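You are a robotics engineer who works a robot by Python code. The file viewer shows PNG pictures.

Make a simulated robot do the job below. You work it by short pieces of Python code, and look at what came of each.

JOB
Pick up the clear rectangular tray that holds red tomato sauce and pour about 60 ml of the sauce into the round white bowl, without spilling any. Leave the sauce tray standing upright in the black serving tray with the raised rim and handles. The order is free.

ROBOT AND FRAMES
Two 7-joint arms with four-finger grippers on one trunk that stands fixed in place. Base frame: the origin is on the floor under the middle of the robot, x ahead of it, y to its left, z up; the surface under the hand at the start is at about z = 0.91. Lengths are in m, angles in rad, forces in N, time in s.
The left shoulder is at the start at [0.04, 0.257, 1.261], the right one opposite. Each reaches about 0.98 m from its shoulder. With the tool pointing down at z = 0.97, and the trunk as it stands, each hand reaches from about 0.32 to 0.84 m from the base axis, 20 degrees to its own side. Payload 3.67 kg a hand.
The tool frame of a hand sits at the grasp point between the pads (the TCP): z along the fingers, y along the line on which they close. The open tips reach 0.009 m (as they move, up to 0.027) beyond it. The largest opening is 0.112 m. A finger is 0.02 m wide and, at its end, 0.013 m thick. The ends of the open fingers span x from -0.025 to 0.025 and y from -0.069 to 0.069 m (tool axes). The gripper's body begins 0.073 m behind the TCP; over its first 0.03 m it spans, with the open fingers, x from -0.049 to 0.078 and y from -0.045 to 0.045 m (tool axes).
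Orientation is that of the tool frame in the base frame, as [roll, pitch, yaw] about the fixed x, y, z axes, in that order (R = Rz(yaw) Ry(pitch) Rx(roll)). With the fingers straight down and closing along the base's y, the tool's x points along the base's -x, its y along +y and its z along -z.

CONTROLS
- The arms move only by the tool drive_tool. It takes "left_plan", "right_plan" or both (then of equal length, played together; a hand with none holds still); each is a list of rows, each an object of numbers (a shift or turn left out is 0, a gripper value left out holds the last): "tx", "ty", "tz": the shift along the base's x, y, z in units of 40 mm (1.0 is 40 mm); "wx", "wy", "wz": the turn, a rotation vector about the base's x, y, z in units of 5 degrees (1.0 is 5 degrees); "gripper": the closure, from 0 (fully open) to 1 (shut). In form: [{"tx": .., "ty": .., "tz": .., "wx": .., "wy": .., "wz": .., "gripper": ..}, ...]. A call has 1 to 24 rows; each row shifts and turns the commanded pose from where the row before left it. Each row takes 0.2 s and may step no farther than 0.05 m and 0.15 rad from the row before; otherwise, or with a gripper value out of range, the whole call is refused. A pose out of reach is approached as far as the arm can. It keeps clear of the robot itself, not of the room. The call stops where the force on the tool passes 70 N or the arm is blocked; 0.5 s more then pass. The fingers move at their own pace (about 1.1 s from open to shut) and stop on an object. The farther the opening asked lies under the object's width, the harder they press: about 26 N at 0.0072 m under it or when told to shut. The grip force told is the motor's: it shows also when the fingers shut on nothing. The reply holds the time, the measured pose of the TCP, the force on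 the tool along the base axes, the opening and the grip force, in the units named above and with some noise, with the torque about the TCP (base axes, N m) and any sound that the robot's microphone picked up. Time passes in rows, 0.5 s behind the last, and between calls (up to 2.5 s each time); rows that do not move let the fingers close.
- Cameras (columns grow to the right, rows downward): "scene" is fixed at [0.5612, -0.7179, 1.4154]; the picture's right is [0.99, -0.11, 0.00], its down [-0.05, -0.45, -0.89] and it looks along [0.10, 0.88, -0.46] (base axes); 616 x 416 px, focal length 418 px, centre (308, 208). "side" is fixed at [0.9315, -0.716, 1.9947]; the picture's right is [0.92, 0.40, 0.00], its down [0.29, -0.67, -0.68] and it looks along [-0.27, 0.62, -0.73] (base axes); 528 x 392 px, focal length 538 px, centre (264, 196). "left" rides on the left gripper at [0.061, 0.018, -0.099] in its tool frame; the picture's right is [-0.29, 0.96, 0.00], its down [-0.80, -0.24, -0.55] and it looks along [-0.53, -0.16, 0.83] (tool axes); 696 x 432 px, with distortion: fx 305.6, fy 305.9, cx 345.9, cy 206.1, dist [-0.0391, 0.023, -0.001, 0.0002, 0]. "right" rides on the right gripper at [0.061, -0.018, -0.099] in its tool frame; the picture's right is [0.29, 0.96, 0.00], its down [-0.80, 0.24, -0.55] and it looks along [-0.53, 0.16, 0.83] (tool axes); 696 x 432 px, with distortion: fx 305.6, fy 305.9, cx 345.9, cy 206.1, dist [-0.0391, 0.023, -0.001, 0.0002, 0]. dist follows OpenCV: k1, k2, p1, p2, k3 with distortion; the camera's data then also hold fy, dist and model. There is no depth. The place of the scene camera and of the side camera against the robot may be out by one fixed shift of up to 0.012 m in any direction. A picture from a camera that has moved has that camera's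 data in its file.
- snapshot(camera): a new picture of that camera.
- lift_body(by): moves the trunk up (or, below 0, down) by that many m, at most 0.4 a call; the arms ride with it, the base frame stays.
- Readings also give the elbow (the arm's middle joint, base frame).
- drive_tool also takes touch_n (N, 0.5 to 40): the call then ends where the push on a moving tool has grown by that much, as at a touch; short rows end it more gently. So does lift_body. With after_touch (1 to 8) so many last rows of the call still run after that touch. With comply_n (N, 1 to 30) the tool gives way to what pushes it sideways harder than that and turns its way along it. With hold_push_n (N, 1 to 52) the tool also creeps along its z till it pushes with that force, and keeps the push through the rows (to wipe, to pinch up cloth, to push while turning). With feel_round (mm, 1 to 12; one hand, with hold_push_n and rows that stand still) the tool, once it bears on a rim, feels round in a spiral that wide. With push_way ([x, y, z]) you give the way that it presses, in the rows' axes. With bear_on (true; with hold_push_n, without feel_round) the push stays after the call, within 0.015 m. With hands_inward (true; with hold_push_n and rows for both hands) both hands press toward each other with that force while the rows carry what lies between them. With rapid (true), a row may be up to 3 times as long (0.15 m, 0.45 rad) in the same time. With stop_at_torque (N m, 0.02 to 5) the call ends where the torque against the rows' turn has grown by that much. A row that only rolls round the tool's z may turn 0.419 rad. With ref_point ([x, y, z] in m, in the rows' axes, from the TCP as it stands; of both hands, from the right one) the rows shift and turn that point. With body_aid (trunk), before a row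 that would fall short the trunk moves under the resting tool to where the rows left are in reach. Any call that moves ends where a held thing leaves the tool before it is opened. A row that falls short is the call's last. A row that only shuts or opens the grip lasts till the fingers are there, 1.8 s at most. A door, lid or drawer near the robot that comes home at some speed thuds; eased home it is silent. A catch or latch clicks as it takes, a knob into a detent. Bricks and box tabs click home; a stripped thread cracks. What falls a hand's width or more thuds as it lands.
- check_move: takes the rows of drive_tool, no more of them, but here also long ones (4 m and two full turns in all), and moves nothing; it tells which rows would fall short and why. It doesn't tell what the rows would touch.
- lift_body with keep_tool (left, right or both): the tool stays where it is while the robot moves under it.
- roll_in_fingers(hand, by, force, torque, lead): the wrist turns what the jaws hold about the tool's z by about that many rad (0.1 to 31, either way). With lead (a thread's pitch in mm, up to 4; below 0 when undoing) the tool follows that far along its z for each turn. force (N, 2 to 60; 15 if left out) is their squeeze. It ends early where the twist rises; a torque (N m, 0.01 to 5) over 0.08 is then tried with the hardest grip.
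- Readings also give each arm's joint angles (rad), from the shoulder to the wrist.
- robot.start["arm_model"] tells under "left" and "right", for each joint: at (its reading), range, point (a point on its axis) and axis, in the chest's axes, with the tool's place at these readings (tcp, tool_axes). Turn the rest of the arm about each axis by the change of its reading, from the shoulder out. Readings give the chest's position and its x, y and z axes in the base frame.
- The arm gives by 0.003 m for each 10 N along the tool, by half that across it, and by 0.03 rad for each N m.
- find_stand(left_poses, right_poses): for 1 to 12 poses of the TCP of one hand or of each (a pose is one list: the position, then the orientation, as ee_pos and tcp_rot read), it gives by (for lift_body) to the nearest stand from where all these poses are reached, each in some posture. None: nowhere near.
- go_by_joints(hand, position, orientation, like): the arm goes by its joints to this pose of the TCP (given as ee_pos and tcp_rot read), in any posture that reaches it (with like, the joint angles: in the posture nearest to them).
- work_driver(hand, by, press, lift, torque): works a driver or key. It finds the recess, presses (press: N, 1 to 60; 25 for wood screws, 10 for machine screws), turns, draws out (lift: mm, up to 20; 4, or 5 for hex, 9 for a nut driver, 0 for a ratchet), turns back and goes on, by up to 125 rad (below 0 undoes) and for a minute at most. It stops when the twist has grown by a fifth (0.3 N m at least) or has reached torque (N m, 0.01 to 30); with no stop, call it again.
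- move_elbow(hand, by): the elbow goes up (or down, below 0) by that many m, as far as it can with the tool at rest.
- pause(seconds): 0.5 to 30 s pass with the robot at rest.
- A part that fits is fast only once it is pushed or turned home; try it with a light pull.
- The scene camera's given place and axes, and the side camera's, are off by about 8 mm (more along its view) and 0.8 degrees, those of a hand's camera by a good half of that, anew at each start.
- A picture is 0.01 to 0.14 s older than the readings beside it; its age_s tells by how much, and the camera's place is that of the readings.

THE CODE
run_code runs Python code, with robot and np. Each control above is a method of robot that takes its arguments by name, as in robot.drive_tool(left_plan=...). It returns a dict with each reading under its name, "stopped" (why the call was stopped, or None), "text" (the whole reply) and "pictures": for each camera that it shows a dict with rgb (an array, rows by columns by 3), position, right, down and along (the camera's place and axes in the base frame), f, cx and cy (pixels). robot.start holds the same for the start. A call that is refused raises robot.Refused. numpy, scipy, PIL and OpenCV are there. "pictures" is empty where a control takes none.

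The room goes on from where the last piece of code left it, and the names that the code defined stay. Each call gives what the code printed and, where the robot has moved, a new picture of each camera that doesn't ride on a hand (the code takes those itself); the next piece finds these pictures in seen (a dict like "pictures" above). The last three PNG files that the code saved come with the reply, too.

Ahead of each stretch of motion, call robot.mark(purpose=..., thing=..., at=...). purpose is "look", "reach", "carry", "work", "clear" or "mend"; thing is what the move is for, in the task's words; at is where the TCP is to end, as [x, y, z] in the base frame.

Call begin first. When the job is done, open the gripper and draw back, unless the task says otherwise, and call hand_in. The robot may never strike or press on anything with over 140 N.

Request:
begin()

```text
The code runs in /workdir/runs/start0.
time_s: 0.0
left_ee_pos: [0.4588, 0.426, 1.32]
left_tcp_rot: [-3.141, -0.002, -3.141]
left_ft_force: [0.1, -0.1, 0.7]
left_wrist_torque: [0.02, -0.03, 0.02]
left_grip_width: 0.1122
left_gripper_force: 0.1
left_joint angles: [-0.035, 2.157, 0.367, 1.766, 2.215, -1.721, 0.368]
left_elbow: [0.0758, 0.5432, 1.4637]
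right_ee_pos: [0.5819, -0.066, 1.2397]
right_tcp_rot: [-3.138, 0.001, 3.141]
right_ft_force: [0.0, -0.1, 0.0]
right_wrist_torque: [0.0, 0.01, 0.03]
right_grip_width: 0.1118
right_gripper_force: 0.1
right_joint angles: [1.829, 0.461, -1.429, 1.463, -1.363, 1.845, -2.094]
right_elbow: [0.3559, -0.3816, 1.3525]
trunk travel left (down, up): [-0.382, 0.132]
chest position: [0.0058, 0.003, 1.2602]
chest axes: [[1.0, 0.0, -0.0043], [0.0, 1.0, -0.0014], [0.0043, 0.0014, 1.0]]
at 0 s; pictures: scene, side
```

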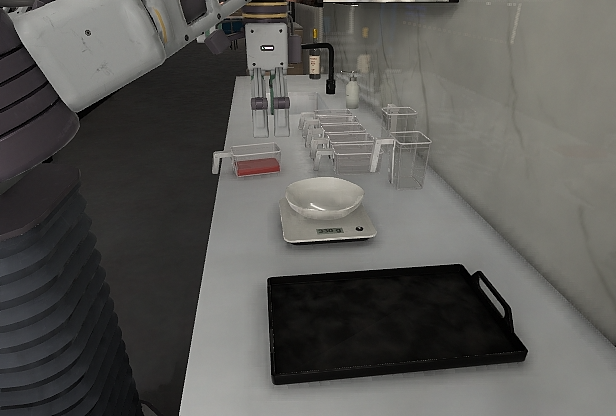

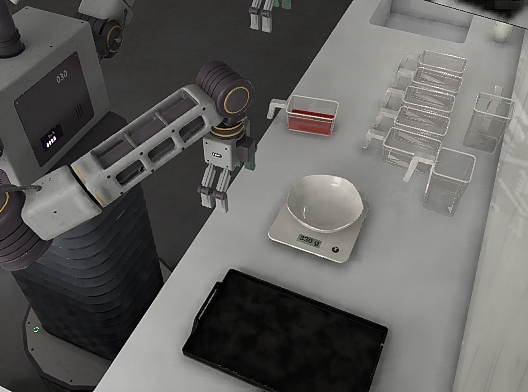

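```python
from PIL import Image
import json
print(robot.start.keys())
print({k:v for k,v in robot.start.items() if k not in('pictures','text')})
P={}
for c in ['scene','side','left','right']:
    r=robot.snapshot(camera=c)
    p=r['pictures'][c]; P[c]=p
    print(c,{k:v for k,v in p.items() if k!='rgb'})
def save(p,name,box=None,s=1):
    im=Image.fromarray(np.asarray(p['rgb'] if isinstance(p,dict) else p).astype(np.uint8))
    if box: im=im.crop(box)
    im=im.resize((int(im.width*s),int(im.height*s)),Image.LANCZOS)
    im.save(name)
save(P['left'],'l.png',s=1.6);save(P['right'],'r.png',s=1.6);save(P['scene'],'s.png',(190,90,450,260),5)
```

```text
dict_keys(['stopped', 'text', 'time_s', 'left_ee_pos', 'left_tcp_rot', 'left_ft_force', 'left_wrist_torque', 'left_grip_width', 'left_gripper_force', 'left_joint angles', 'left_elbow', 'right_ee_pos', 'right_tcp_rot', 'right_ft_force', 'right_wrist_torque', 'right_grip_width', 'right_gripper_force', 'right_joint angles', 'right_elbow', 'trunk travel left (down, up)', 'chest position', 'chest axes', 'pictures', 'arm_model'])
{'stopped': None, 'time_s': 0.0, 'left_ee_pos': [0.4588, 0.426, 1.32], 'left_tcp_rot': [-3.141, -0.002, -3.141], 'left_ft_force': [0.1, -0.1, 0.7], 'left_wrist_torque': [0.02, -0.03, 0.02], 'left_grip_width': 0.1122, 'left_gripper_force': 0.1, 'left_joint angles': [-0.035, 2.157, 0.367, 1.766, 2.215, -1.721, 0.368], 'left_elbow': [0.0758, 0.5432, 1.4637], 'right_ee_pos': [0.5819, -0.066, 1.2397], 'right_tcp_rot': [-3.138, 0.001, 3.141], 'right_ft_force': [0.0, -0.1, 0.0], 'right_wrist_torque': [0.0, 0.01, 0.03], 'right_grip_width': 0.1118, 'right_gripper_force': 0.1, 'right_joint angles': [1.829, 0.461, -1.429, 1.463, -1.363, 1.845, -2.094], 'right_elbow': [0.3559, -0.3816, 1.3525], 'trunk travel left (down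, up)': [-0.382, 0.132], 'chest position': [0.0058, 0.003, 1.2602], 'chest axes': [[1.0, 0.0, -0.0043], [0.0, 1.0, -0.0014], [0.0043, 0.0014, 1.0]], 'arm_model': {'left': {'at': [-0.03491, 2.15775, 0.36634, 1.76558, 2.21447, -1.72124, 0.36861], 'range': [[-1.15192, 2.96706], [-0.40143, 2.56563], [-2.56563, 2.56563], [0.03491, 2.51327], [-2.86234, 2.86234], [-2.00713, 2.00713], [-3.00197, 3.00197]], 'point': [[0.0346, 0.1794, 0.0013], [0.0346, 0.2548, 0.0014], [0.0364, 0.3425, 0.0599], [0.071, 0.5408, 0.2051], [0.1952, 0.5204, 0.2444], [0.4455, 0.4237, 0.287], [0.446, 0.4238, 0.232]], 'axis': [[0.0, -1.0, -0.0014], [0.9995, 0.0, -0.0306], [-0.0169, -0.8318, -0.5547], [0.3342, 0.5182, -0.7872], [-0.9213, 0.3559, -0.1568], [-0.3597, -0.9331, -0.0046], [-0.0082, -0.0017, 1.0]], 'slides': [False, False, False, False, False, False, False], 'tcp': [0.4474, 0.4241, 0.0656], 'tool_axes': [[-1.0, -0.0007, -0.0082], [-0.0007, 1.0, 0.0017], [0.0082, 0.0017, -1.0]]}, 'right': {'at': [1.82911, 0.46024, -1.42942, 1.46206, -1.3638, 1.84411, -2.09474], 'range': [[-1.15192, 2.96706], [-0.40143, 2.56563], [-2.56563, 2.56563], [0.03491, 2.51327], [-2.86234, 2.86234], [-2.00713, 2.00713], [-3.00197, 3.00197]], 'point': [[0.0346, -0.1828, 0.0008], [0.0346, -0.2583, 0.0007], [0.1258, -0.3051, 0.0252], [0.3513, -0.3858, 0.0904], [0.439, -0.2967, 0.1321], [0.5694, -0.0704, 0.2069], [0.5698, -0.0703, 0.1519]], 'axis': [[0.0, -1.0, -0.0014], [0.2595, 0.0013, -0.9657], [0.8652, -0.4446, 0.2319], [-0.3174, -0.1276, 0.9397], [0.4797, 0.8332, 0.2752], [-0.8658, 0.5004, -0.0058], [0.0078, 0.0018, -1.0]], 'slides': [False, False, False, False, False, False, False], 'tcp': [0.5711, -0.07, -0.0146], 'tool_axes': [[-1.0, 0.0001, -0.0078], [0.0001, 1.0, 0.0018], [0.0078, 0.0018, -1.0]]}}}
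scene {'position': array([ 0.5612, -0.7179,  1.4154]), 'right': array([ 0.9935, -0.1141,  0.    ]), 'down': array([-0.0521, -0.454 , -0.8895]), 'along': array([ 0.1015,  0.8837, -0.457 ]), 'f': 418.5, 'cx': 308.0, 'cy': 208.0, 'age_s': 0.042}
side {'position': array([ 0.9315, -0.716 ,  1.9947]), 'right': array([0.9183, 0.396 , 0.    ]), 'down': array([ 0.2905, -0.6736, -0.6796]), 'along': array([-0.2691,  0.624 , -0.7336]), 'f': 538.5, 'cx': 264.0, 'cy': 196.0, 'age_s': 0.02}
left {'position': array([0.3981, 0.4464, 1.419 ]), 'right': array([ 0.2869,  0.958 , -0.0027]), 'down': array([ 0.7978, -0.2374,  0.5543]), 'along': array([ 0.5304, -0.1612, -0.8323]), 'f': 305.6, 'cx': 345.9, 'cy': 206.1, 'fy': 305.9, 'dist': array([-0.0391,  0.023 , -0.001 ,  0.0002,  0.    ]), 'model': 'radial', 'age_s': 0.042}
right {'position': array([ 0.5196, -0.0869,  1.3393]), 'right': array([-0.2882,  0.9575,  0.    ]), 'down': array([0.7977, 0.2401, 0.5532]), 'along': array([ 0.5298,  0.1595, -0.833 ]), 'f': 305.6, 'cx': 345.9, 'cy': 206.1, 'fy': 305.9, 'dist': array([-0.0391,  0.023 , -0.001 ,  0.0002,  0.    ]), 'model': 'radial', 'age_s': 0.026}
at 0 s; pictures: l.png, r.png, s.png
```

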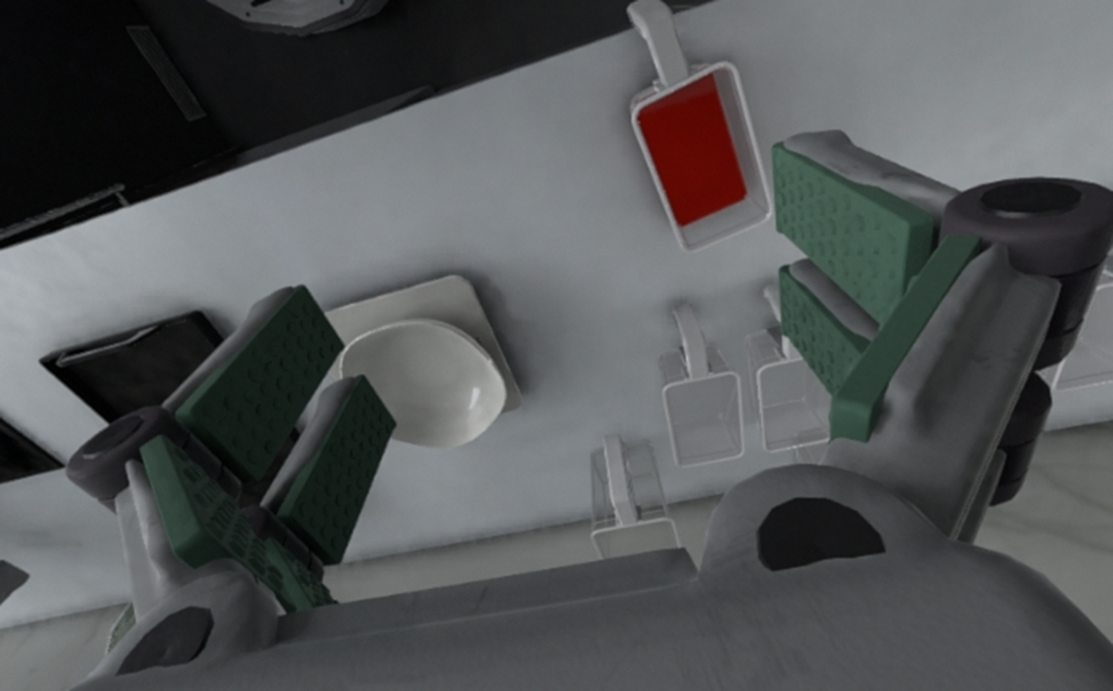

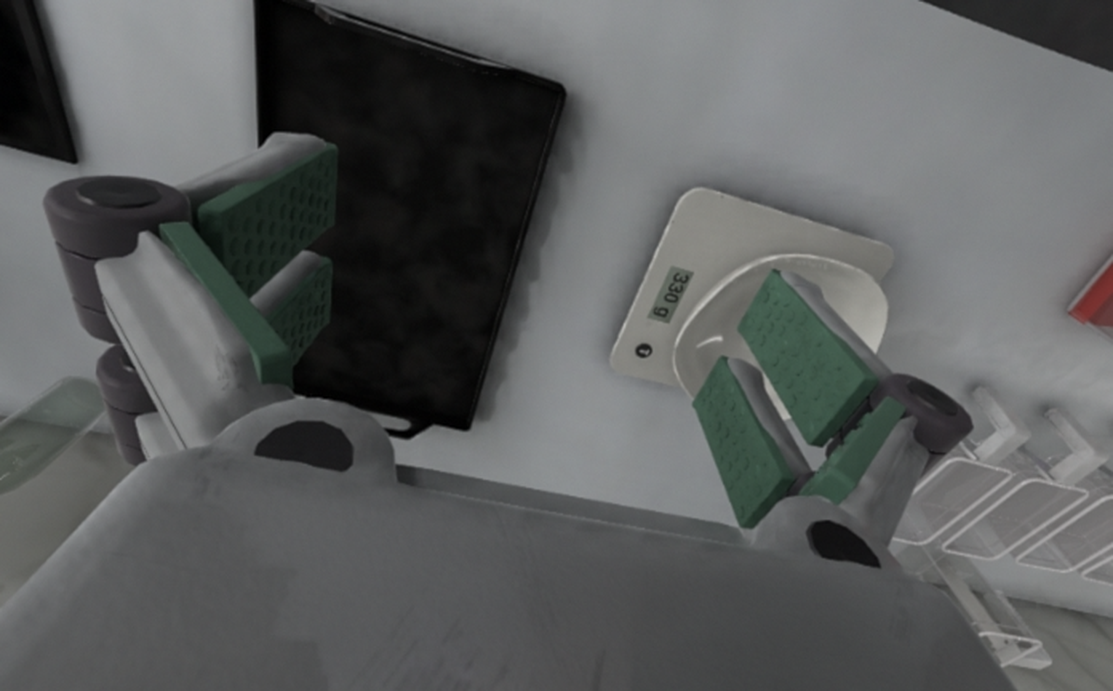

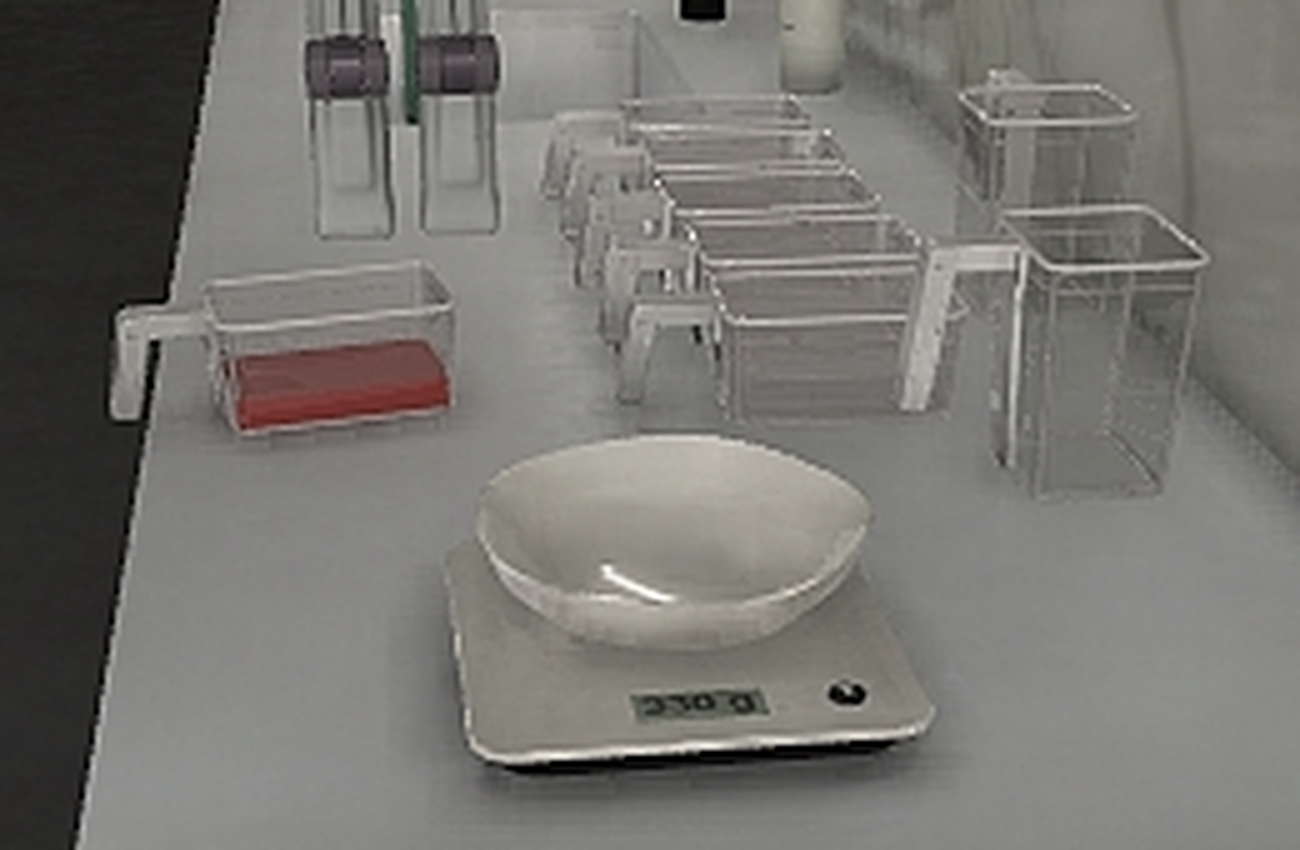

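```python
import cv2
def avg(c,n=6):
    ps=[robot.snapshot(camera=c)['pictures'][c] for _ in range(n)]
    p=dict(ps[0]); p['rgb']=np.mean([q['rgb'].astype(float) for q in ps],0)
    for k in ['position','right','down','along']: p[k]=np.mean([q[k] for q in ps],0)
    return p
A={c:avg(c) for c in P}
from PIL import ImageDraw
def grid(p,name,box,s,step=10,pts=None,lines=None):
    im=Image.fromarray(np.asarray(p['rgb']).clip(0,255).astype(np.uint8)).crop(box)
    im=im.resize((int(im.width*s),int(im.height*s)),Image.BICUBIC)
    d=ImageDraw.Draw(im)
    T=lambda u,v:((u+.5-box[0])*s,(v+.5-box[1])*s)
    for u in range((box[0]//step+1)*step,box[2],step):
        x,_=T(u,0); d.line([x,0,x,8],fill='yellow'); d.text((x-8,10),str(u),fill='yellow')
    for v in range((box[1]//step+1)*step,box[3],step):
        _,y=T(0,v); d.line([0,y,8,y],fill='yellow'); d.text((10,y-5),str(v),fill='yellow')
    if pts is not None:
        for q in pts:
            x,y=T(*q); d.ellipse([x-2,y-2,x+2,y+2],fill='cyan')
    if lines is not None:
        for L in lines:
            d.line([T(*q) for q in L],fill='cyan')
    im.save(name)
grid(A['left'],'l.png',(370,0,510,170),6)
grid(A['side'],'r.png',(255,80,355,150),11)
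grid(A['scene'],'s.png',(200,130,300,190),12)
print(robot.snapshot(camera='side')['time_s'])
```

```text
Traceback (most recent call last):
  File "code2", line 29, in <module>
    print(robot.snapshot(camera='side')['time_s'])
          ~~~~~~~~~~~~~~~~~~~~~~~~~~~~~^^^^^^^^^^
KeyError: 'time_s'
at 0 s; pictures: l.png, r.png, s.png
```

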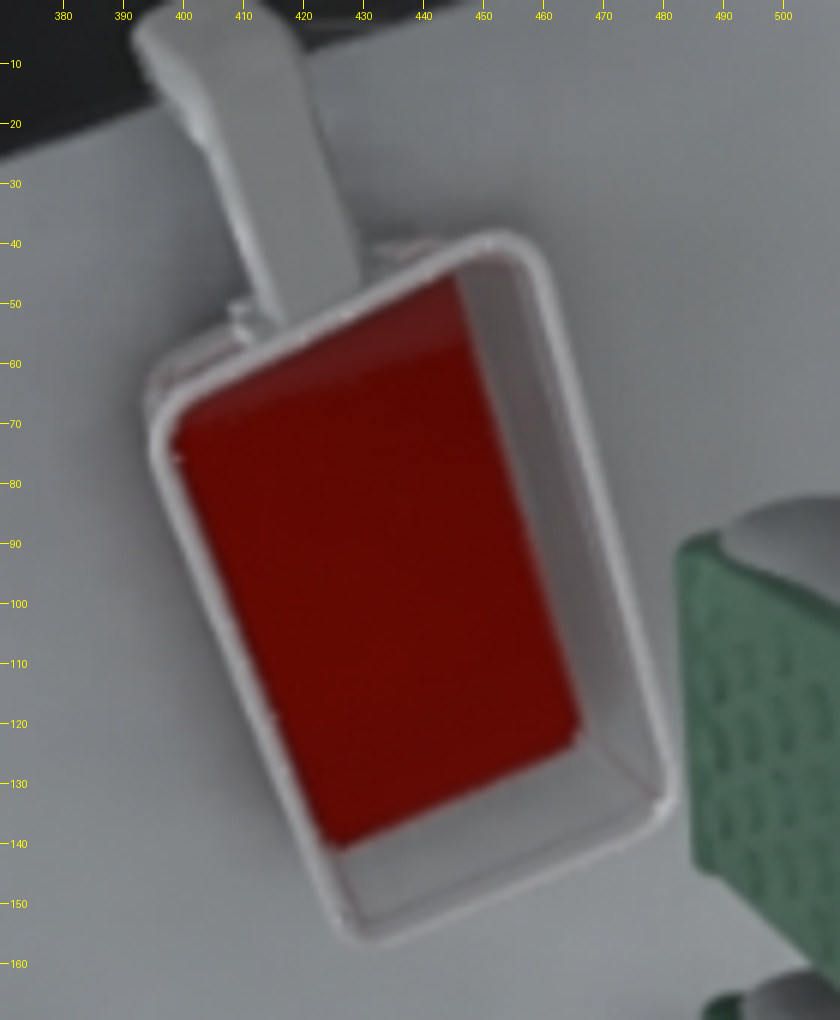

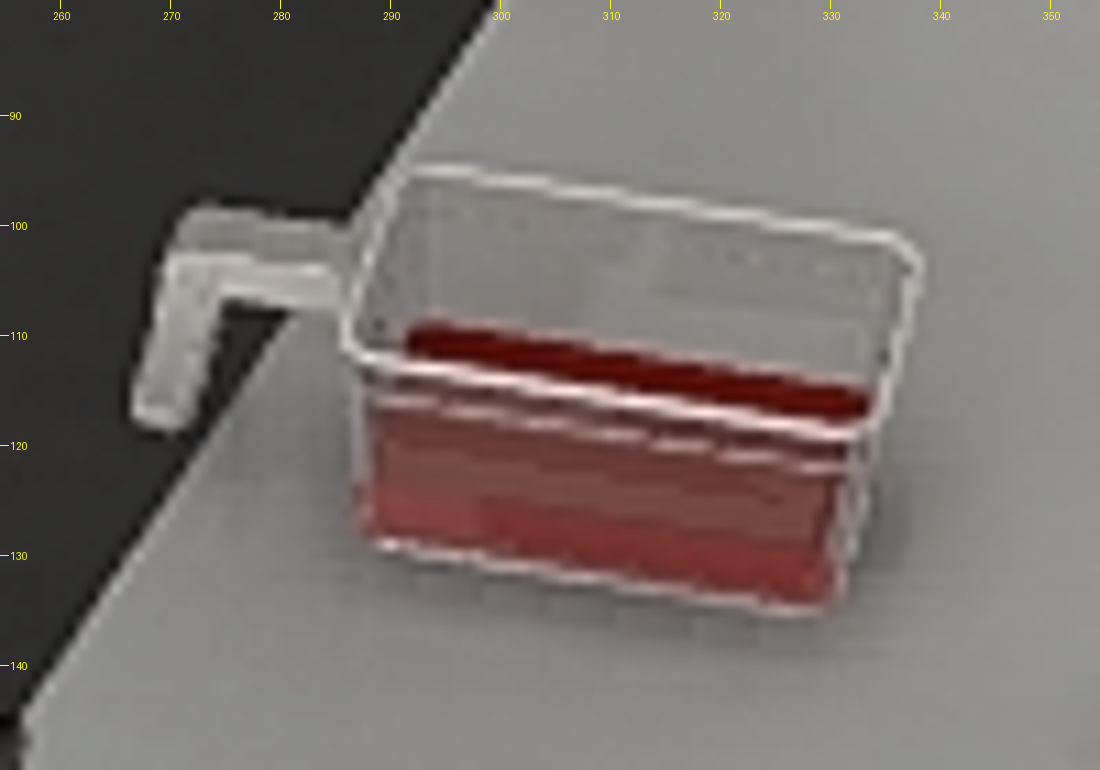

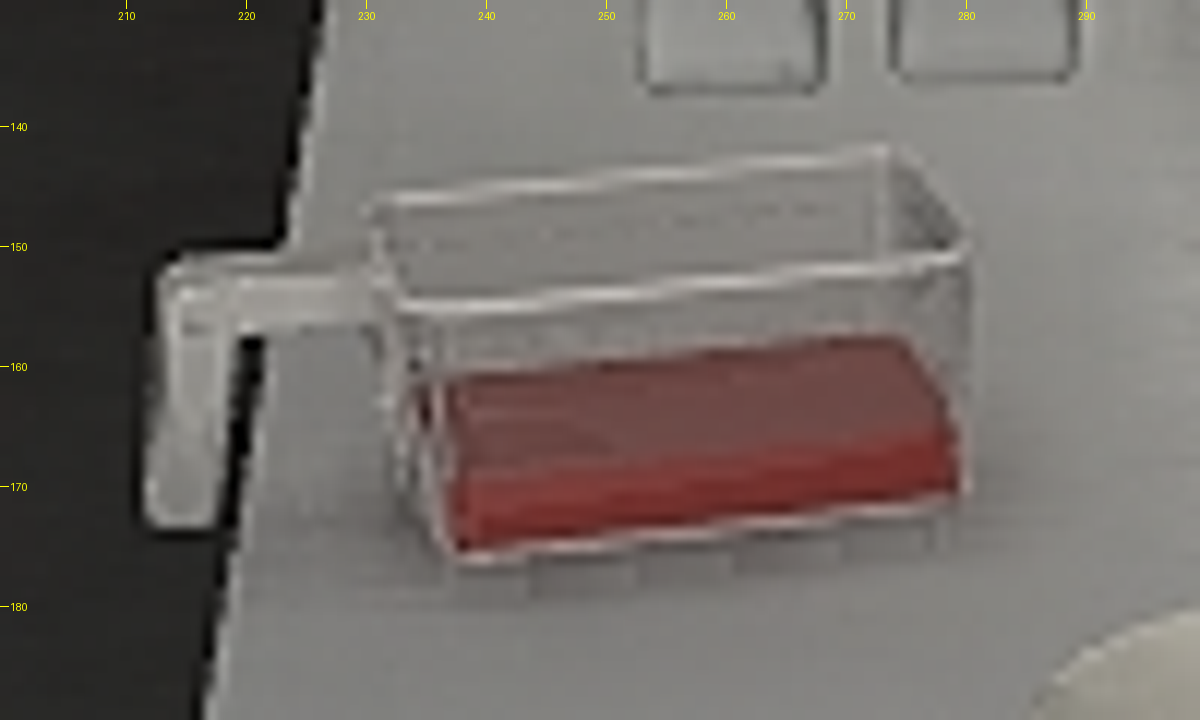

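```python
np.set_printoptions(precision=4,suppress=True,linewidth=150)
def ray(p,uv):
    if 'dist' in p:
        K=np.array([[p['f'],0,p['cx']],[0,p['fy'],p['cy']],[0,0,1]])
        x,y=cv2.undistortPoints(np.array([[uv]],float),K,np.array(p['dist']))[0,0]
    else: x=(uv[0]-p['cx'])/p['f']; y=(uv[1]-p['cy'])/p['f']
    d=p['along']+x*p['right']+y*p['down']
    return np.array(p['position']),d/np.linalg.norm(d)
def proj(p,X):
    X=np.atleast_2d(X)-p['position']
    c=np.stack([X@p['right'],X@p['down'],X@p['along']],1)
    K=np.array([[p['f'],0,p['cx']],[0,p.get('fy',p['f']),p['cy']],[0,0,1]])
    return cv2.projectPoints(c,np.zeros(3),np.zeros(3),K,np.array(p.get('dist',np.zeros(5))))[0][:,0]
def onz(p,uv,z):
    o,d=ray(p,uv); return o+d*(z-o[2])/d[2]
def tri(obs):
    M=np.zeros((3,3));b=np.zeros(3)
    for p,uv in obs:
        o,d=ray(p,uv); Q=np.eye(3)-np.outer(d,d); M+=Q;b+=Q@o
    X=np.linalg.solve(M,b)
    return X,[np.round(proj(p,X)[0]-uv,1) for p,uv in obs]
L=[(393.3,68.7),(457.8,35.8),(482.5,135.8),(428.3,157.8)]
S=[(285.4,111.6),(291.2,94.5),(338.6,101.5),(334,119.2)]
C=[(233,155.3),(230.2,146.4),(274.1,141.8),(280.75,150.75)]
for l,s,c in zip(L,S,C): print(tri([(A['left'],l),(A['side'],s),(A['scene'],c)]))
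grid(A['side'],'r.png',(170,160,400,392),5)
grid(A['scene'],'s.png',(255,165,540,395),4.5)
grid(A['right'],'l.png',(140,0,600,300),3,step=20)
```

```text
(array([0.4803, 0.4848, 0.9843]), [array([-0.6, -3.1]), array([-1. , -0.2]), array([ 2.2, -0.2])])
(array([0.4662, 0.5708, 0.9836]), [array([-0.3, -2.8]), array([-0.7, -0. ]), array([ 1.6, -0.2])])
(array([0.609 , 0.5935, 0.9856]), [array([ 0.3, -2. ]), array([-1.7, -0.5]), array([ 2.5, -0.1])])
(array([0.6237, 0.5108, 0.9831]), [array([-0. , -1.4]), array([-1.2, -0.5]), array([ 1.9, -0. ])])
at 0 s; pictures: r.png, s.png, l.png
```

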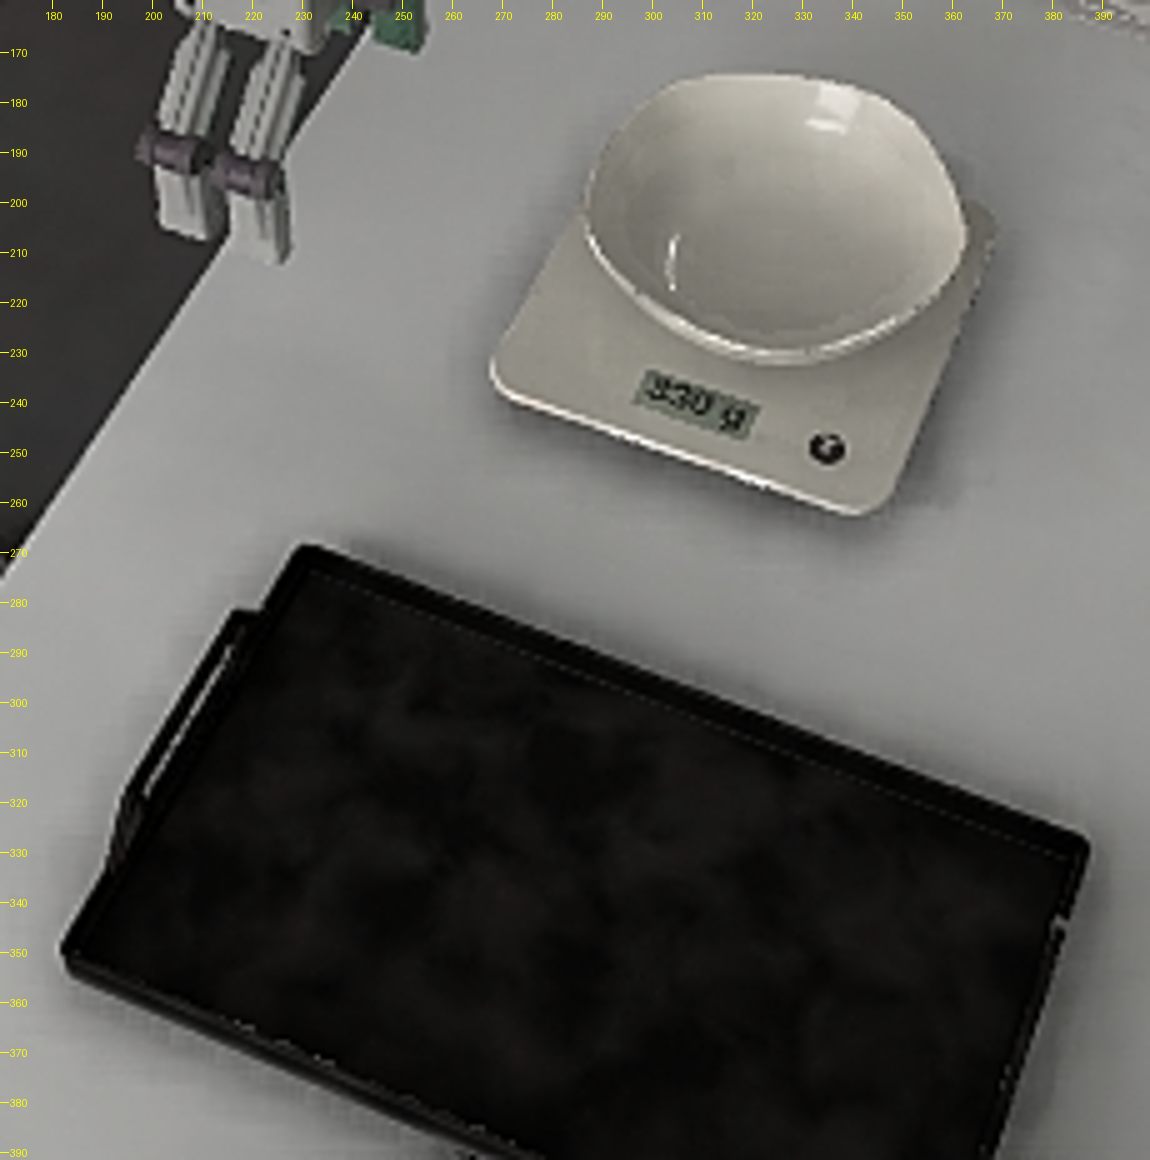

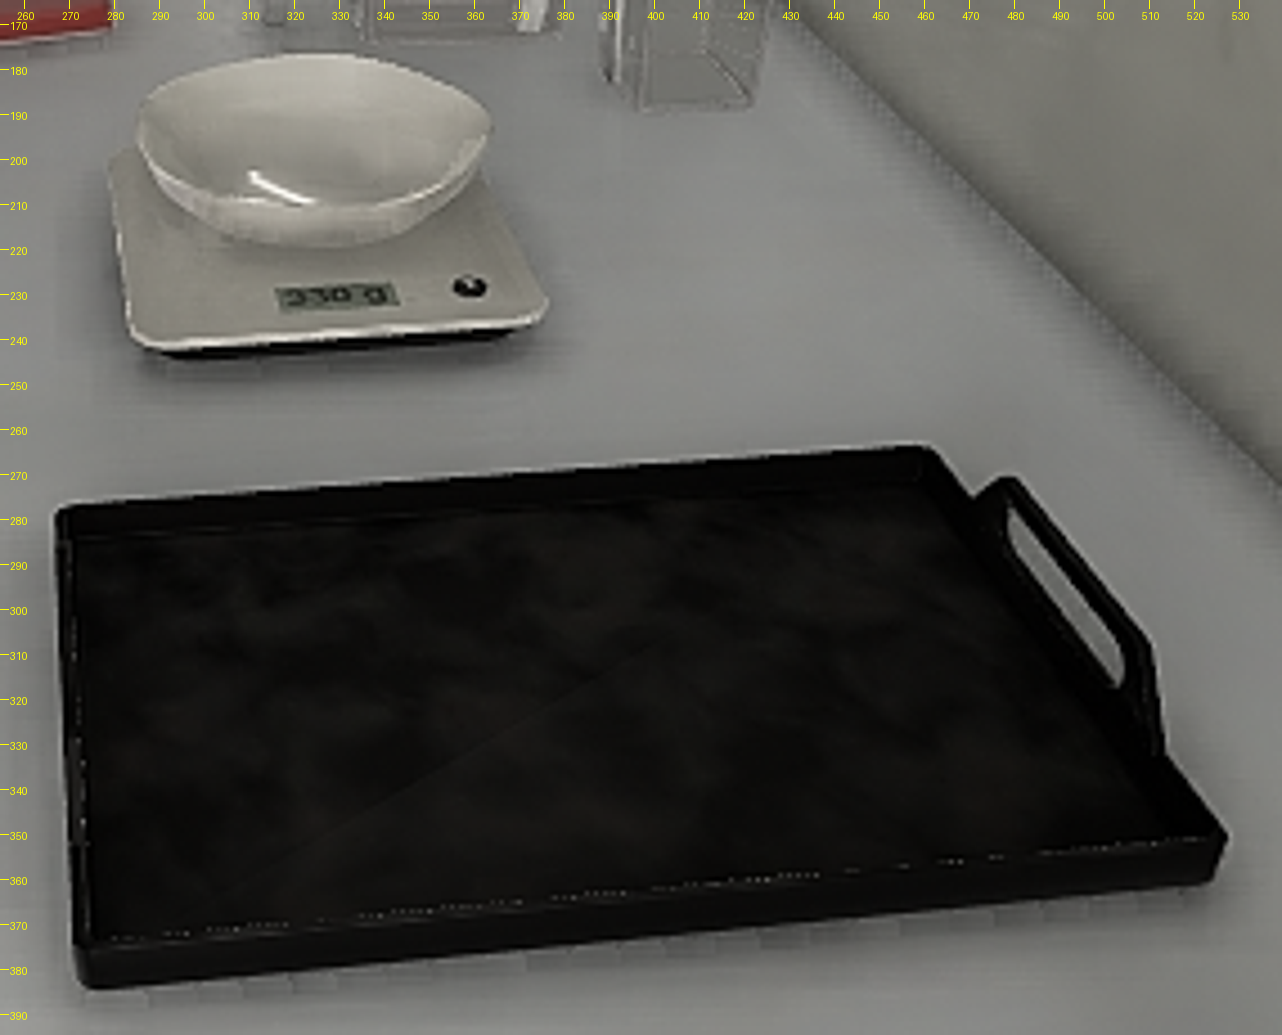

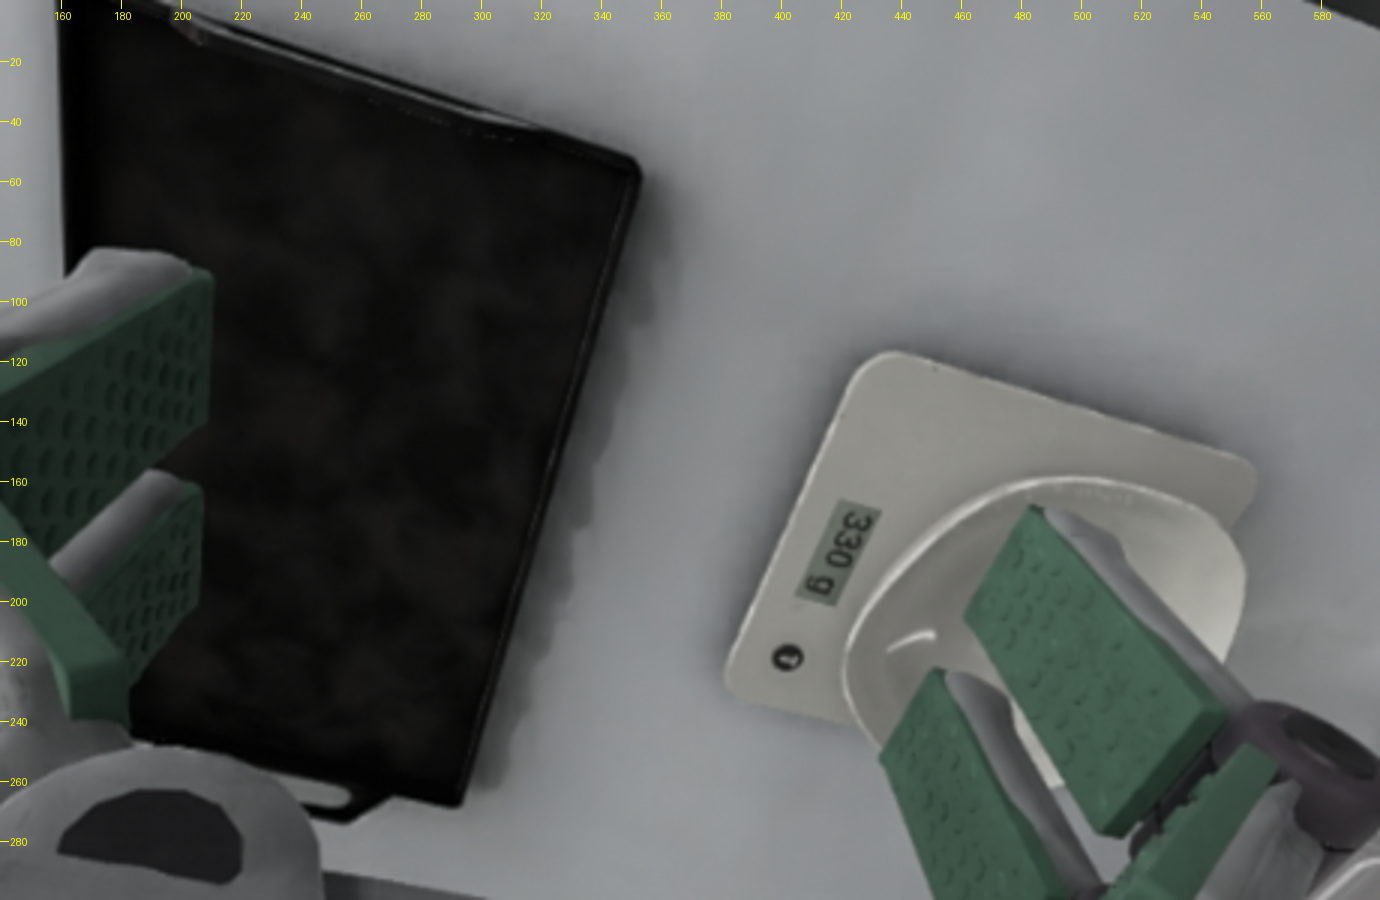

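```python
from scipy.optimize import least_squares
from scipy.spatial.transform import Rotation as Rot
obs={
'c0':dict(left=L[0],side=S[0],scene=C[0]),'c1':dict(left=L[1],side=S[1],scene=C[1]),
'c2':dict(left=L[2],side=S[2],scene=C[2]),'c3':dict(left=L[3],side=S[3],scene=C[3]),
'btn':dict(side=(334.9,249.1),scene=(358.9,228.3),right=(402.2,218.5)),
'disp':dict(side=(308.9,240.5),scene=(329.4,230.5),right=(418.8,183.5)),
'b1':dict(side=(229.9,267.7),scene=(266.5,277.2),right=(354.8,52.8),left=(125.5,192.3)),
'b2':dict(side=(388.1,327.1),scene=(461.2,262.9),right=(293.5,269.5)),
'b0':dict(side=(180.9,349.7),scene=(270.7,375.6),left=(23.5,223.5)),
's0':dict(side=(265.5,237.1),scene=(283.8,242.7),right=(428.2,112.8)),
's1':dict(right=(565.5,152.8),left=(292,169.5),scene=(278,199.2)),
}
cams=['scene','side','left','right'];names=list(obs)
def adj(p,v):
    q=dict(p);R=Rot.from_rotvec(v[3:]).as_matrix()
    q['position']=p['position']+v[:3]
    for k in['right','down','along']:q[k]=R@p[k]
    return q
X0=np.array([tri([(A[c],uv) for c,uv in obs[n].items()])[0] for n in names])
def res(x):
    r=[];B={}
    for i,c in enumerate(cams):
        v=x[6*i:6*i+6];B[c]=adj(A[c],v)
        r+=list(v[:3]/(0.007 if i<2 else 0.003))+list(v[3:]/(0.009 if i<2 else 0.005))
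    X=x[24:].reshape(-1,3)
    for n,Xi in zip(names,X):
        for c,uv in obs[n].items(): r+=list((proj(B[c],Xi)[0]-uv)/0.6)
    return np.array(r)
so=least_squares(res,np.r_[np.zeros(24),X0.ravel()])
print(so.cost);print(so.x[:24].reshape(4,6))
B={c:adj(A[c],so.x[6*i:6*i+6]) for i,c in enumerate(cams)}
XX=dict(zip(names,so.x[24:].reshape(-1,3)))
for n in names:print(n,XX[n])
print('b3',onz(B['scene'],(528.5,350),XX['b0'][2]))
grid(A['left'],'l.png',(180,155,345,295),7)
grid(A['left'],'r.png',(460,60,696,300),4)
```

```text
19.111967375288373
[[ 0.0082 -0.0001 -0.0069 -0.0007  0.0032 -0.0021]
 [ 0.0034 -0.0024  0.0003 -0.0009 -0.0081  0.0084]
 [-0.0014 -0.0016  0.0012 -0.0055  0.0031  0.0027]
 [-0.0007  0.0021  0.      0.001  -0.0032 -0.0105]]
c0 [0.483  0.4817 0.9769]
c1 [0.468  0.5695 0.9752]
c2 [0.6125 0.5921 0.978 ]
c3 [0.6273 0.5083 0.9758]
btn [0.7784 0.0871 0.932 ]
disp [0.7103 0.0871 0.9308]
b1 [ 0.5646 -0.0594  0.9205]
b2 [ 0.9535 -0.0629  0.9246]
b0 [ 0.5642 -0.3     0.931 ]
s0 [0.6065 0.0566 0.9261]
s1 [0.6047 0.2769 0.9263]
b3 [ 0.9496 -0.2992  0.931 ]
at 0 s; pictures: l.png, r.png
```

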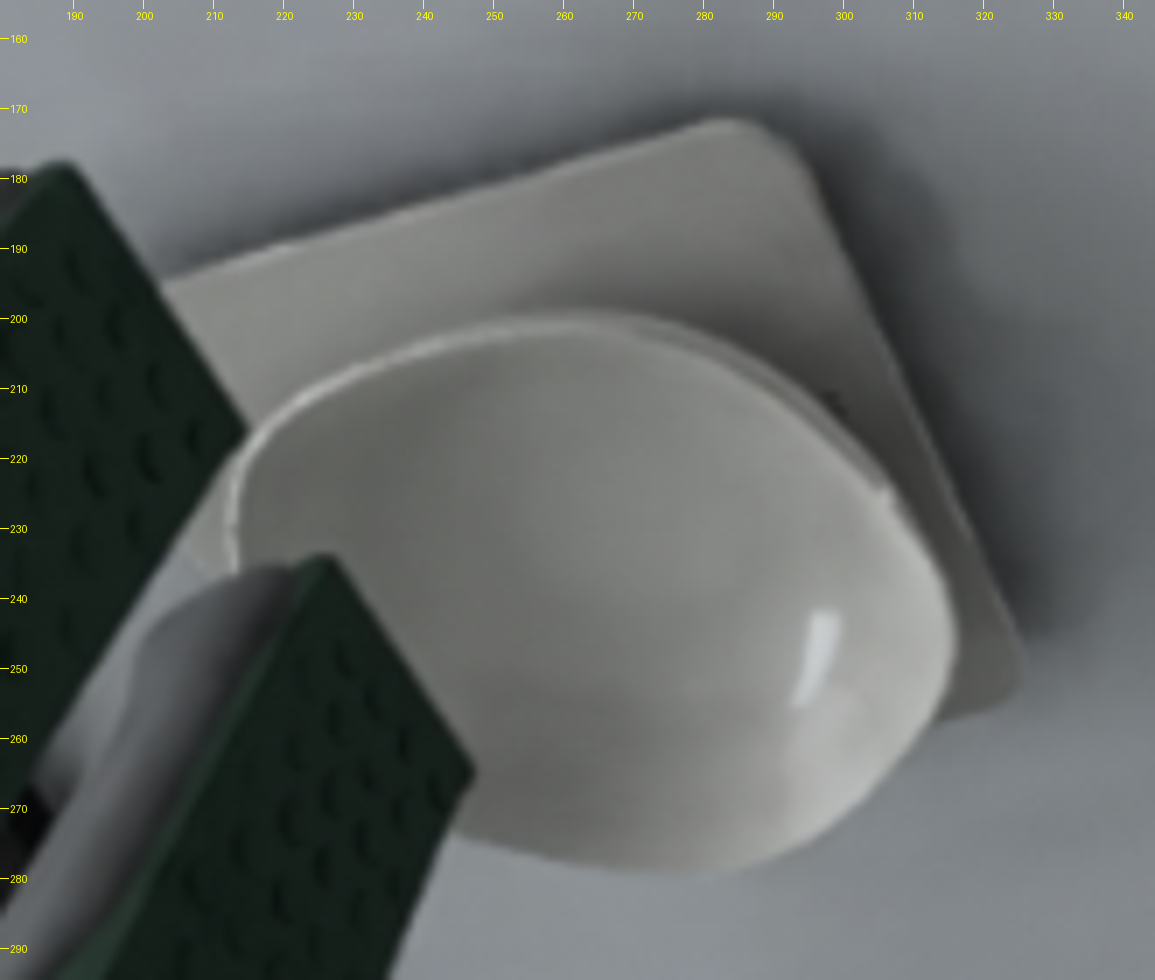

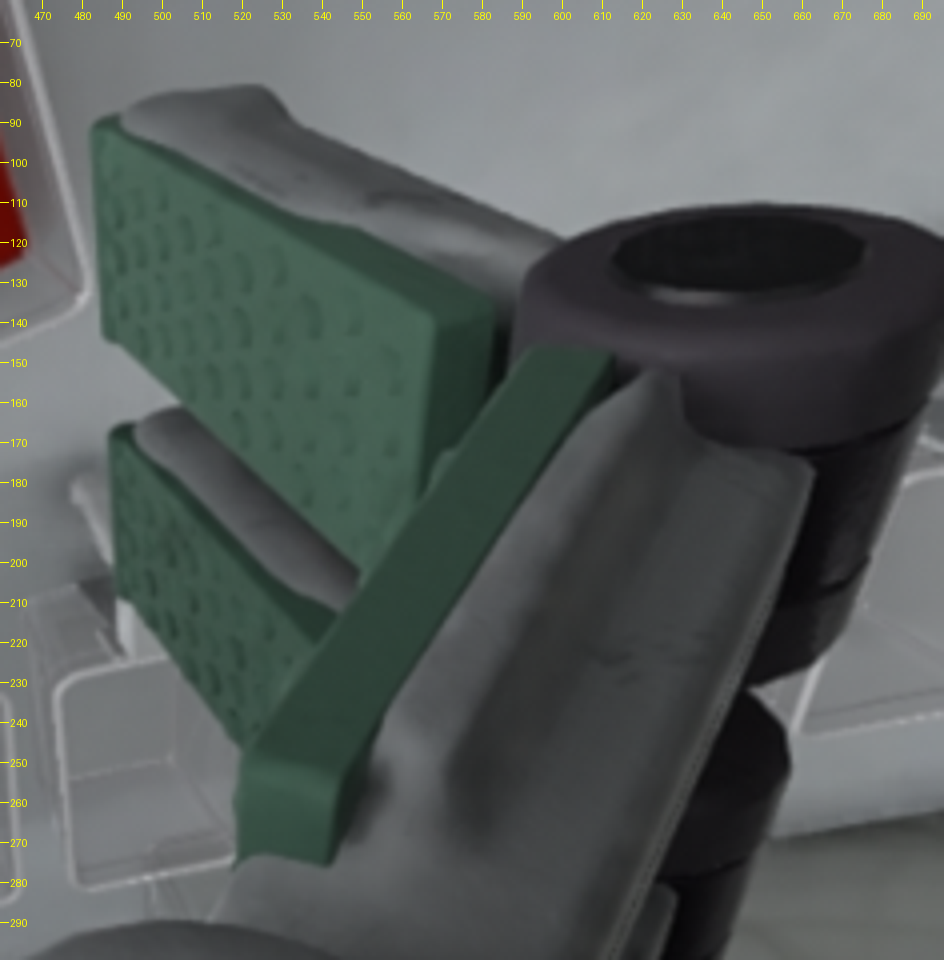

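```python
# drop the two doubtful left-camera picks of the black tray
del obs['b1']['left'];del obs['b0']['left']
so=least_squares(res,so.x,loss='soft_l1');print(so.cost);print(so.x[:24].reshape(4,6))
B={c:adj(A[c],so.x[6*i:6*i+6]) for i,c in enumerate(cams)}
XX=dict(zip(names,so.x[24:].reshape(-1,3)))
for n in names:print(n,XX[n])
def cv(pts,o,s): return [(x/s+o[0]-.5,y/s+o[1]-.5) for x,y in pts]
rim={'left':cv([(230,520),(260,430),(350,372),(470,335),(580,325),(700,350),(800,410),(885,495),(945,590),(955,660),(920,745),(850,820),(760,865),(650,872),(540,855),(460,835)],(180,155),7),
'side':cv([(585,215),(600,165),(640,110),(690,78),(770,74),(860,88),(915,125),(955,185),(965,245),(930,300),(860,345),(780,360),(700,335),(630,285)],(170,160),5),
'scene':cv([(137,130),(160,92),(230,66),(320,54),(400,66),(465,97),(492,125),(465,165),(400,200),(320,208),(240,198),(175,170)],(255,165),4.5)}
def rr(x): return [np.linalg.norm(onz(B[c],uv,x[2])[:2]-x[:2])-x[3] for c in rim for uv in rim[c]]
sb=least_squares(rr,[.7,.2,.98,.09]);print('bowl',sb.x,np.abs(sb.fun).max())
Rl=Rot.from_euler('xyz',robot.start['left_tcp_rot']).as_matrix();pl=np.array(robot.start['left_ee_pos'])
for uv in [(482,91),(485,144),(568,138),(487,167),(488,209)]:
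    o,d=ray(A['left'],uv);o=Rl.T@(o-pl);d=Rl.T@d;print('pad',o+d*(0.056-o[1])/d[1])
print('sauce far corners',tri([(B['left'],(424,142.3)),(B['scene'],(279,165))]),tri([(B['left'],(467,122.3)),(B['scene'],(274.7,157.2)),(B['side'],(334,114.3))]))
print('sauce near', tri([(B['scene'],(233.5,161.2)),(B['side'],(292,108.3))]))
print('bottom',tri([(B['scene'],(237,176.3)),(B['side'],(287.3,129))]),tri([(B['scene'],(280,171.3)),(B['side'],(330.5,135.6))]))
print('handle top',tri([(B['scene'],(213.5,153)),(B['side'],(270,102.7))]),'handle low',tri([(B['scene'],(214.5,173.5)),(B['side'],(269,118.5))]))
def Rt(yaw,a): # yaw of tray's long axis (deg), a: fingers lean forward (deg)
    return Rot.from_euler('z',yaw,degrees=True)*Rot.from_euler('y',-a,degrees=True)*Rot.from_matrix(np.diag([-1,1,-1.]))
```

```text
6.9721217964326625
[[ 0.0081  0.0021 -0.0025 -0.0053  0.0014 -0.0016]
 [ 0.003  -0.001  -0.0026 -0.0002 -0.0075  0.0075]
 [-0.0017  0.0002 -0.0012  0.0011  0.004  -0.0022]
 [-0.     -0.0004  0.0028  0.0003 -0.0034 -0.0058]]
c0 [0.4827 0.486  0.974 ]
c1 [0.4679 0.5741 0.9723]
c2 [0.613  0.596  0.9753]
c3 [0.6272 0.512  0.9732]
btn [0.7786 0.0859 0.934 ]
disp [0.7107 0.0858 0.9327]
b1 [ 0.5654 -0.0627  0.9263]
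b2 [ 0.9532 -0.0639  0.9278]
b0 [ 0.5645 -0.2963  0.9287]
s0 [0.607  0.0548 0.9282]
s1 [0.6046 0.2806 0.9223]
bowl [0.7123 0.1895 0.9784 0.0954] 0.0066840308280850524
pad [0.0254 0.056  0.0043]
pad [0.0063 0.056  0.0041]
pad [ 0.0273  0.056  -0.0419]
pad [-0.0028  0.056   0.0033]
pad [-0.0233  0.056   0.0043]
sauce far corners (array([0.6208, 0.5161, 0.9253]), [array([-0. , -0.1]), array([ 0.1, -0. ])]) (array([0.6078, 0.5901, 0.9253]), [array([0.4, 0.6]), array([-0.8, -0.3]), array([0.4, 0.7])])
sauce near (array([0.4763, 0.5637, 0.9269]), [array([-0.3, -0.2]), array([0.3, 0.3])])
bottom (array([0.4894, 0.4915, 0.9035]), [array([0.1, 0.1]), array([-0.1, -0.1])]) (array([0.6228, 0.5161, 0.904 ]), [array([-0.1, -0.1]), array([0.1, 0.1])])
handle top (array([0.4254, 0.5008, 0.9786]), [array([0.2, 0.1]), array([-0.2, -0.1])]) handle low (array([0.4202, 0.5083, 0.9094]), [array([0.1, 0. ]), array([-0., -0.])])
at 0 s; pictures: none, as the robot has not moved
```

```python
def rows_from(poses,grip=None):
    out=[]
    for (p0,R0),(p1,R1) in zip(poses[:-1],poses[1:]):
        t=(np.array(p1)-p0)/0.04;w=(R1*R0.inv()).as_rotvec(degrees=True)/5
        r=dict(zip(['tx','ty','tz','wx','wy','wz'],map(float,np.r_[t,w])))
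        if grip is not None:r['gripper']=grip
        out.append(r)
    return out
def pose(r,h='left'): return np.array(r[h+'_ee_pos']),Rot.from_euler('xyz',r[h+'_tcp_rot'])
def ease(t): return 0.5-0.5*np.cos(np.pi*np.clip(t,0,1))
def line(a,b,n):
    w=(b[1]*a[1].inv()).as_rotvec()
    return [(a[0]+(np.array(b[0])-a[0])*s,Rot.from_rotvec(w*s)*a[1]) for s in ease(np.linspace(0,1,n+1))]
def show(r):
    print({k:r[k] for k in r if k not in('pictures','text','arm_model','chest axes')})
AL=25
G=np.array([0.545,0.5415,0.966]);RG=Rt(9.5,AL)
pre=G-0.095*RG.as_matrix()[:,2]
for yaw in(-45,-60,-75):
    d=np.array([np.cos(np.radians(yaw)),np.sin(np.radians(yaw)),0]);bc=np.array([.712,.19,0])
    path=[pose(robot.start),(pre,RG),(G,RG),(G+[0,0,.1],RG),(bc-.075*d+[0,0,1.075],Rt(yaw,AL)),(bc-.035*d+[0,0,1.10],Rt(yaw,AL-65)),(bc-.075*d+[0,0,1.075],Rt(yaw,AL)),(np.array([.72,-.17,1.075]),Rt(-25,AL)),(np.array([.72,-.17,.965]),Rt(-25,AL))]
    print(yaw,robot.check_move(left_plan=rows_from(path))['text'])
```

```text
-45 left hand would fall short: row 7, 8 (row 7: the arm would meet the other arm; short by 0.169 m and 0.14 rad; another posture of the arm reaches the last pose; with body_aid the robot looks for a place from which the rows are in reach)
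-60 left hand would fall short: row 7, 8 (row 7: the arm would meet the other arm; short by 0.151 m and 0.227 rad; another posture of the arm reaches the last pose; with body_aid the robot looks for a place from which the rows are in reach)
-75 left hand would fall short: row 7, 8 (row 7: the arm would meet the other arm; short by 0.138 m and 0.279 rad; another posture of the arm reaches the last pose; with body_aid the robot looks for a place from which the rows are in reach)
at 0 s; pictures: scene, side
```

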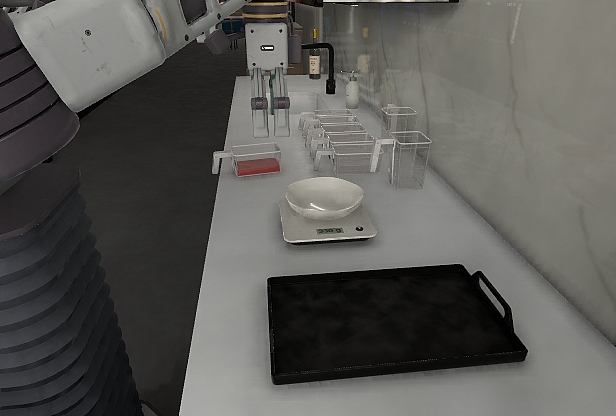

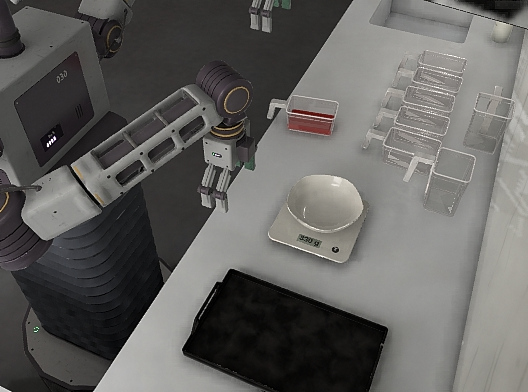

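```python
yaw=-60
d=np.array([np.cos(np.radians(yaw)),np.sin(np.radians(yaw)),0])
path=[pose(robot.start),(pre,RG),(G,RG),(G+[0,0,.1],RG),(bc-.075*d+[0,0,1.075],Rt(yaw,AL)),(bc-.035*d+[0,0,1.10],Rt(yaw,AL-65)),(bc-.075*d+[0,0,1.075],Rt(yaw,AL)),(np.array([.72,-.17,1.075]),Rt(-25,AL)),(np.array([.72,-.17,.965]),Rt(-25,AL))]
r0=pose(robot.start,'right');r1=(np.array([.38,-.46,1.24]),Rot.from_euler('z',-35,degrees=True)*r0[1])
print(robot.check_move(left_plan=rows_from(path),right_plan=rows_from([r0]*7+[r1]*2))['text'])
```

```text
right hand would fall short: row 7, 8 (row 7: joint 6 at its end (1 is at the shoulder); short by 0.032 m and 0.035 rad; another posture of the arm reaches the last pose; with body_aid the robot looks for a place from which the rows are in reach)
at 0 s; pictures: scene, side
```

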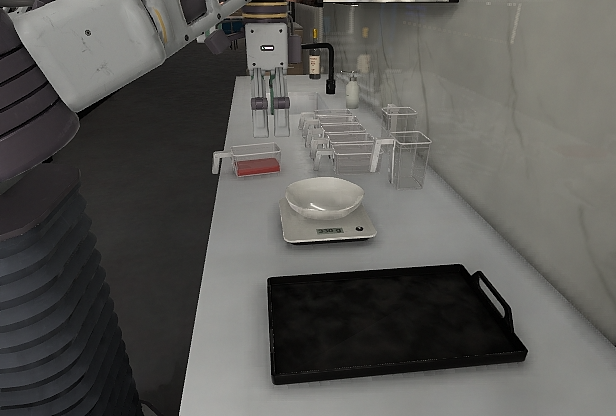

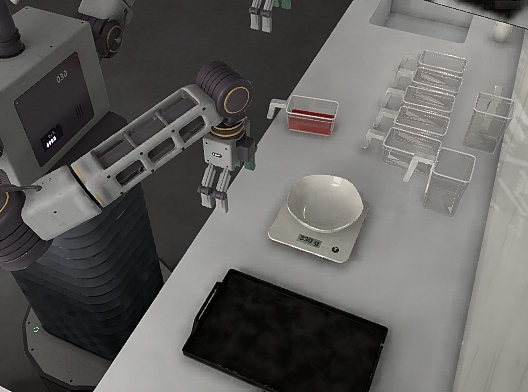

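```python
pre=G-0.075*RG.as_matrix()[:,2]
robot.mark(purpose='reach',thing='clear rectangular tray with tomato sauce',at=G.tolist())
r=robot.drive_tool(left_plan=rows_from(line(pose(robot.start),(pre,RG),12),0.0))
show(r)
H1=avg('left',4);print({k:v for k,v in H1.items() if k!='rgb'})
cs=np.array([XX[k] for k in['c0','c1','c2','c3','c0']])
grid(H1,'l.png',(100,0,620,380),2.6,step=20,lines=[proj(H1,cs)])
```

```text
{'stopped': None, 'time_s': 3.6, 'left_ee_pos': [0.513, 0.5363, 1.0359], 'left_tcp_rot': [3.14, 0.432, -2.976], 'left_ft_force': [0.3, -0.5, -0.5], 'left_wrist_torque': [0.0, 0.01, -0.02], 'left_grip_width': 0.1122, 'left_gripper_force': 0.1, 'left_joint angles': [0.353, 1.854, -0.56, 2.012, 1.496, -0.904, 0.569], 'left_elbow': [0.0394, 0.5995, 1.3463], 'right_ee_pos': [0.5818, -0.0659, 1.2395], 'right_tcp_rot': [-3.138, -0.001, 3.141], 'right_ft_force': [0.0, -0.1, 0.9], 'right_wrist_torque': [0.01, 0.03, 0.0], 'right_grip_width': 0.1118, 'right_gripper_force': 0.0, 'right_joint angles': [1.829, 0.461, -1.429, 1.463, -1.365, 1.845, -2.096], 'right_elbow': [0.3559, -0.3816, 1.3525], "left joints allow a turn about the tool's z of": [3.491, -2.443], 'trunk travel left (down, up)': [-0.382, 0.132], 'chest position': [0.006, 0.0024, 1.261]}
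{'position': array([0.4132, 0.5386, 1.1006]), 'right': array([0.1006, 0.9876, 0.1204]), 'down': array([ 0.5235, -0.1555,  0.8377]), 'along': array([ 0.8461, -0.0213, -0.5327]), 'f': 305.6, 'cx': 345.9, 'cy': 206.1, 'fy': 305.9, 'dist': array([-0.0391,  0.023 , -0.001 ,  0.0002,  0.    ]), 'model': 'radial', 'age_s': 0.037}
at 4 s; pictures: scene, side, l.png
```

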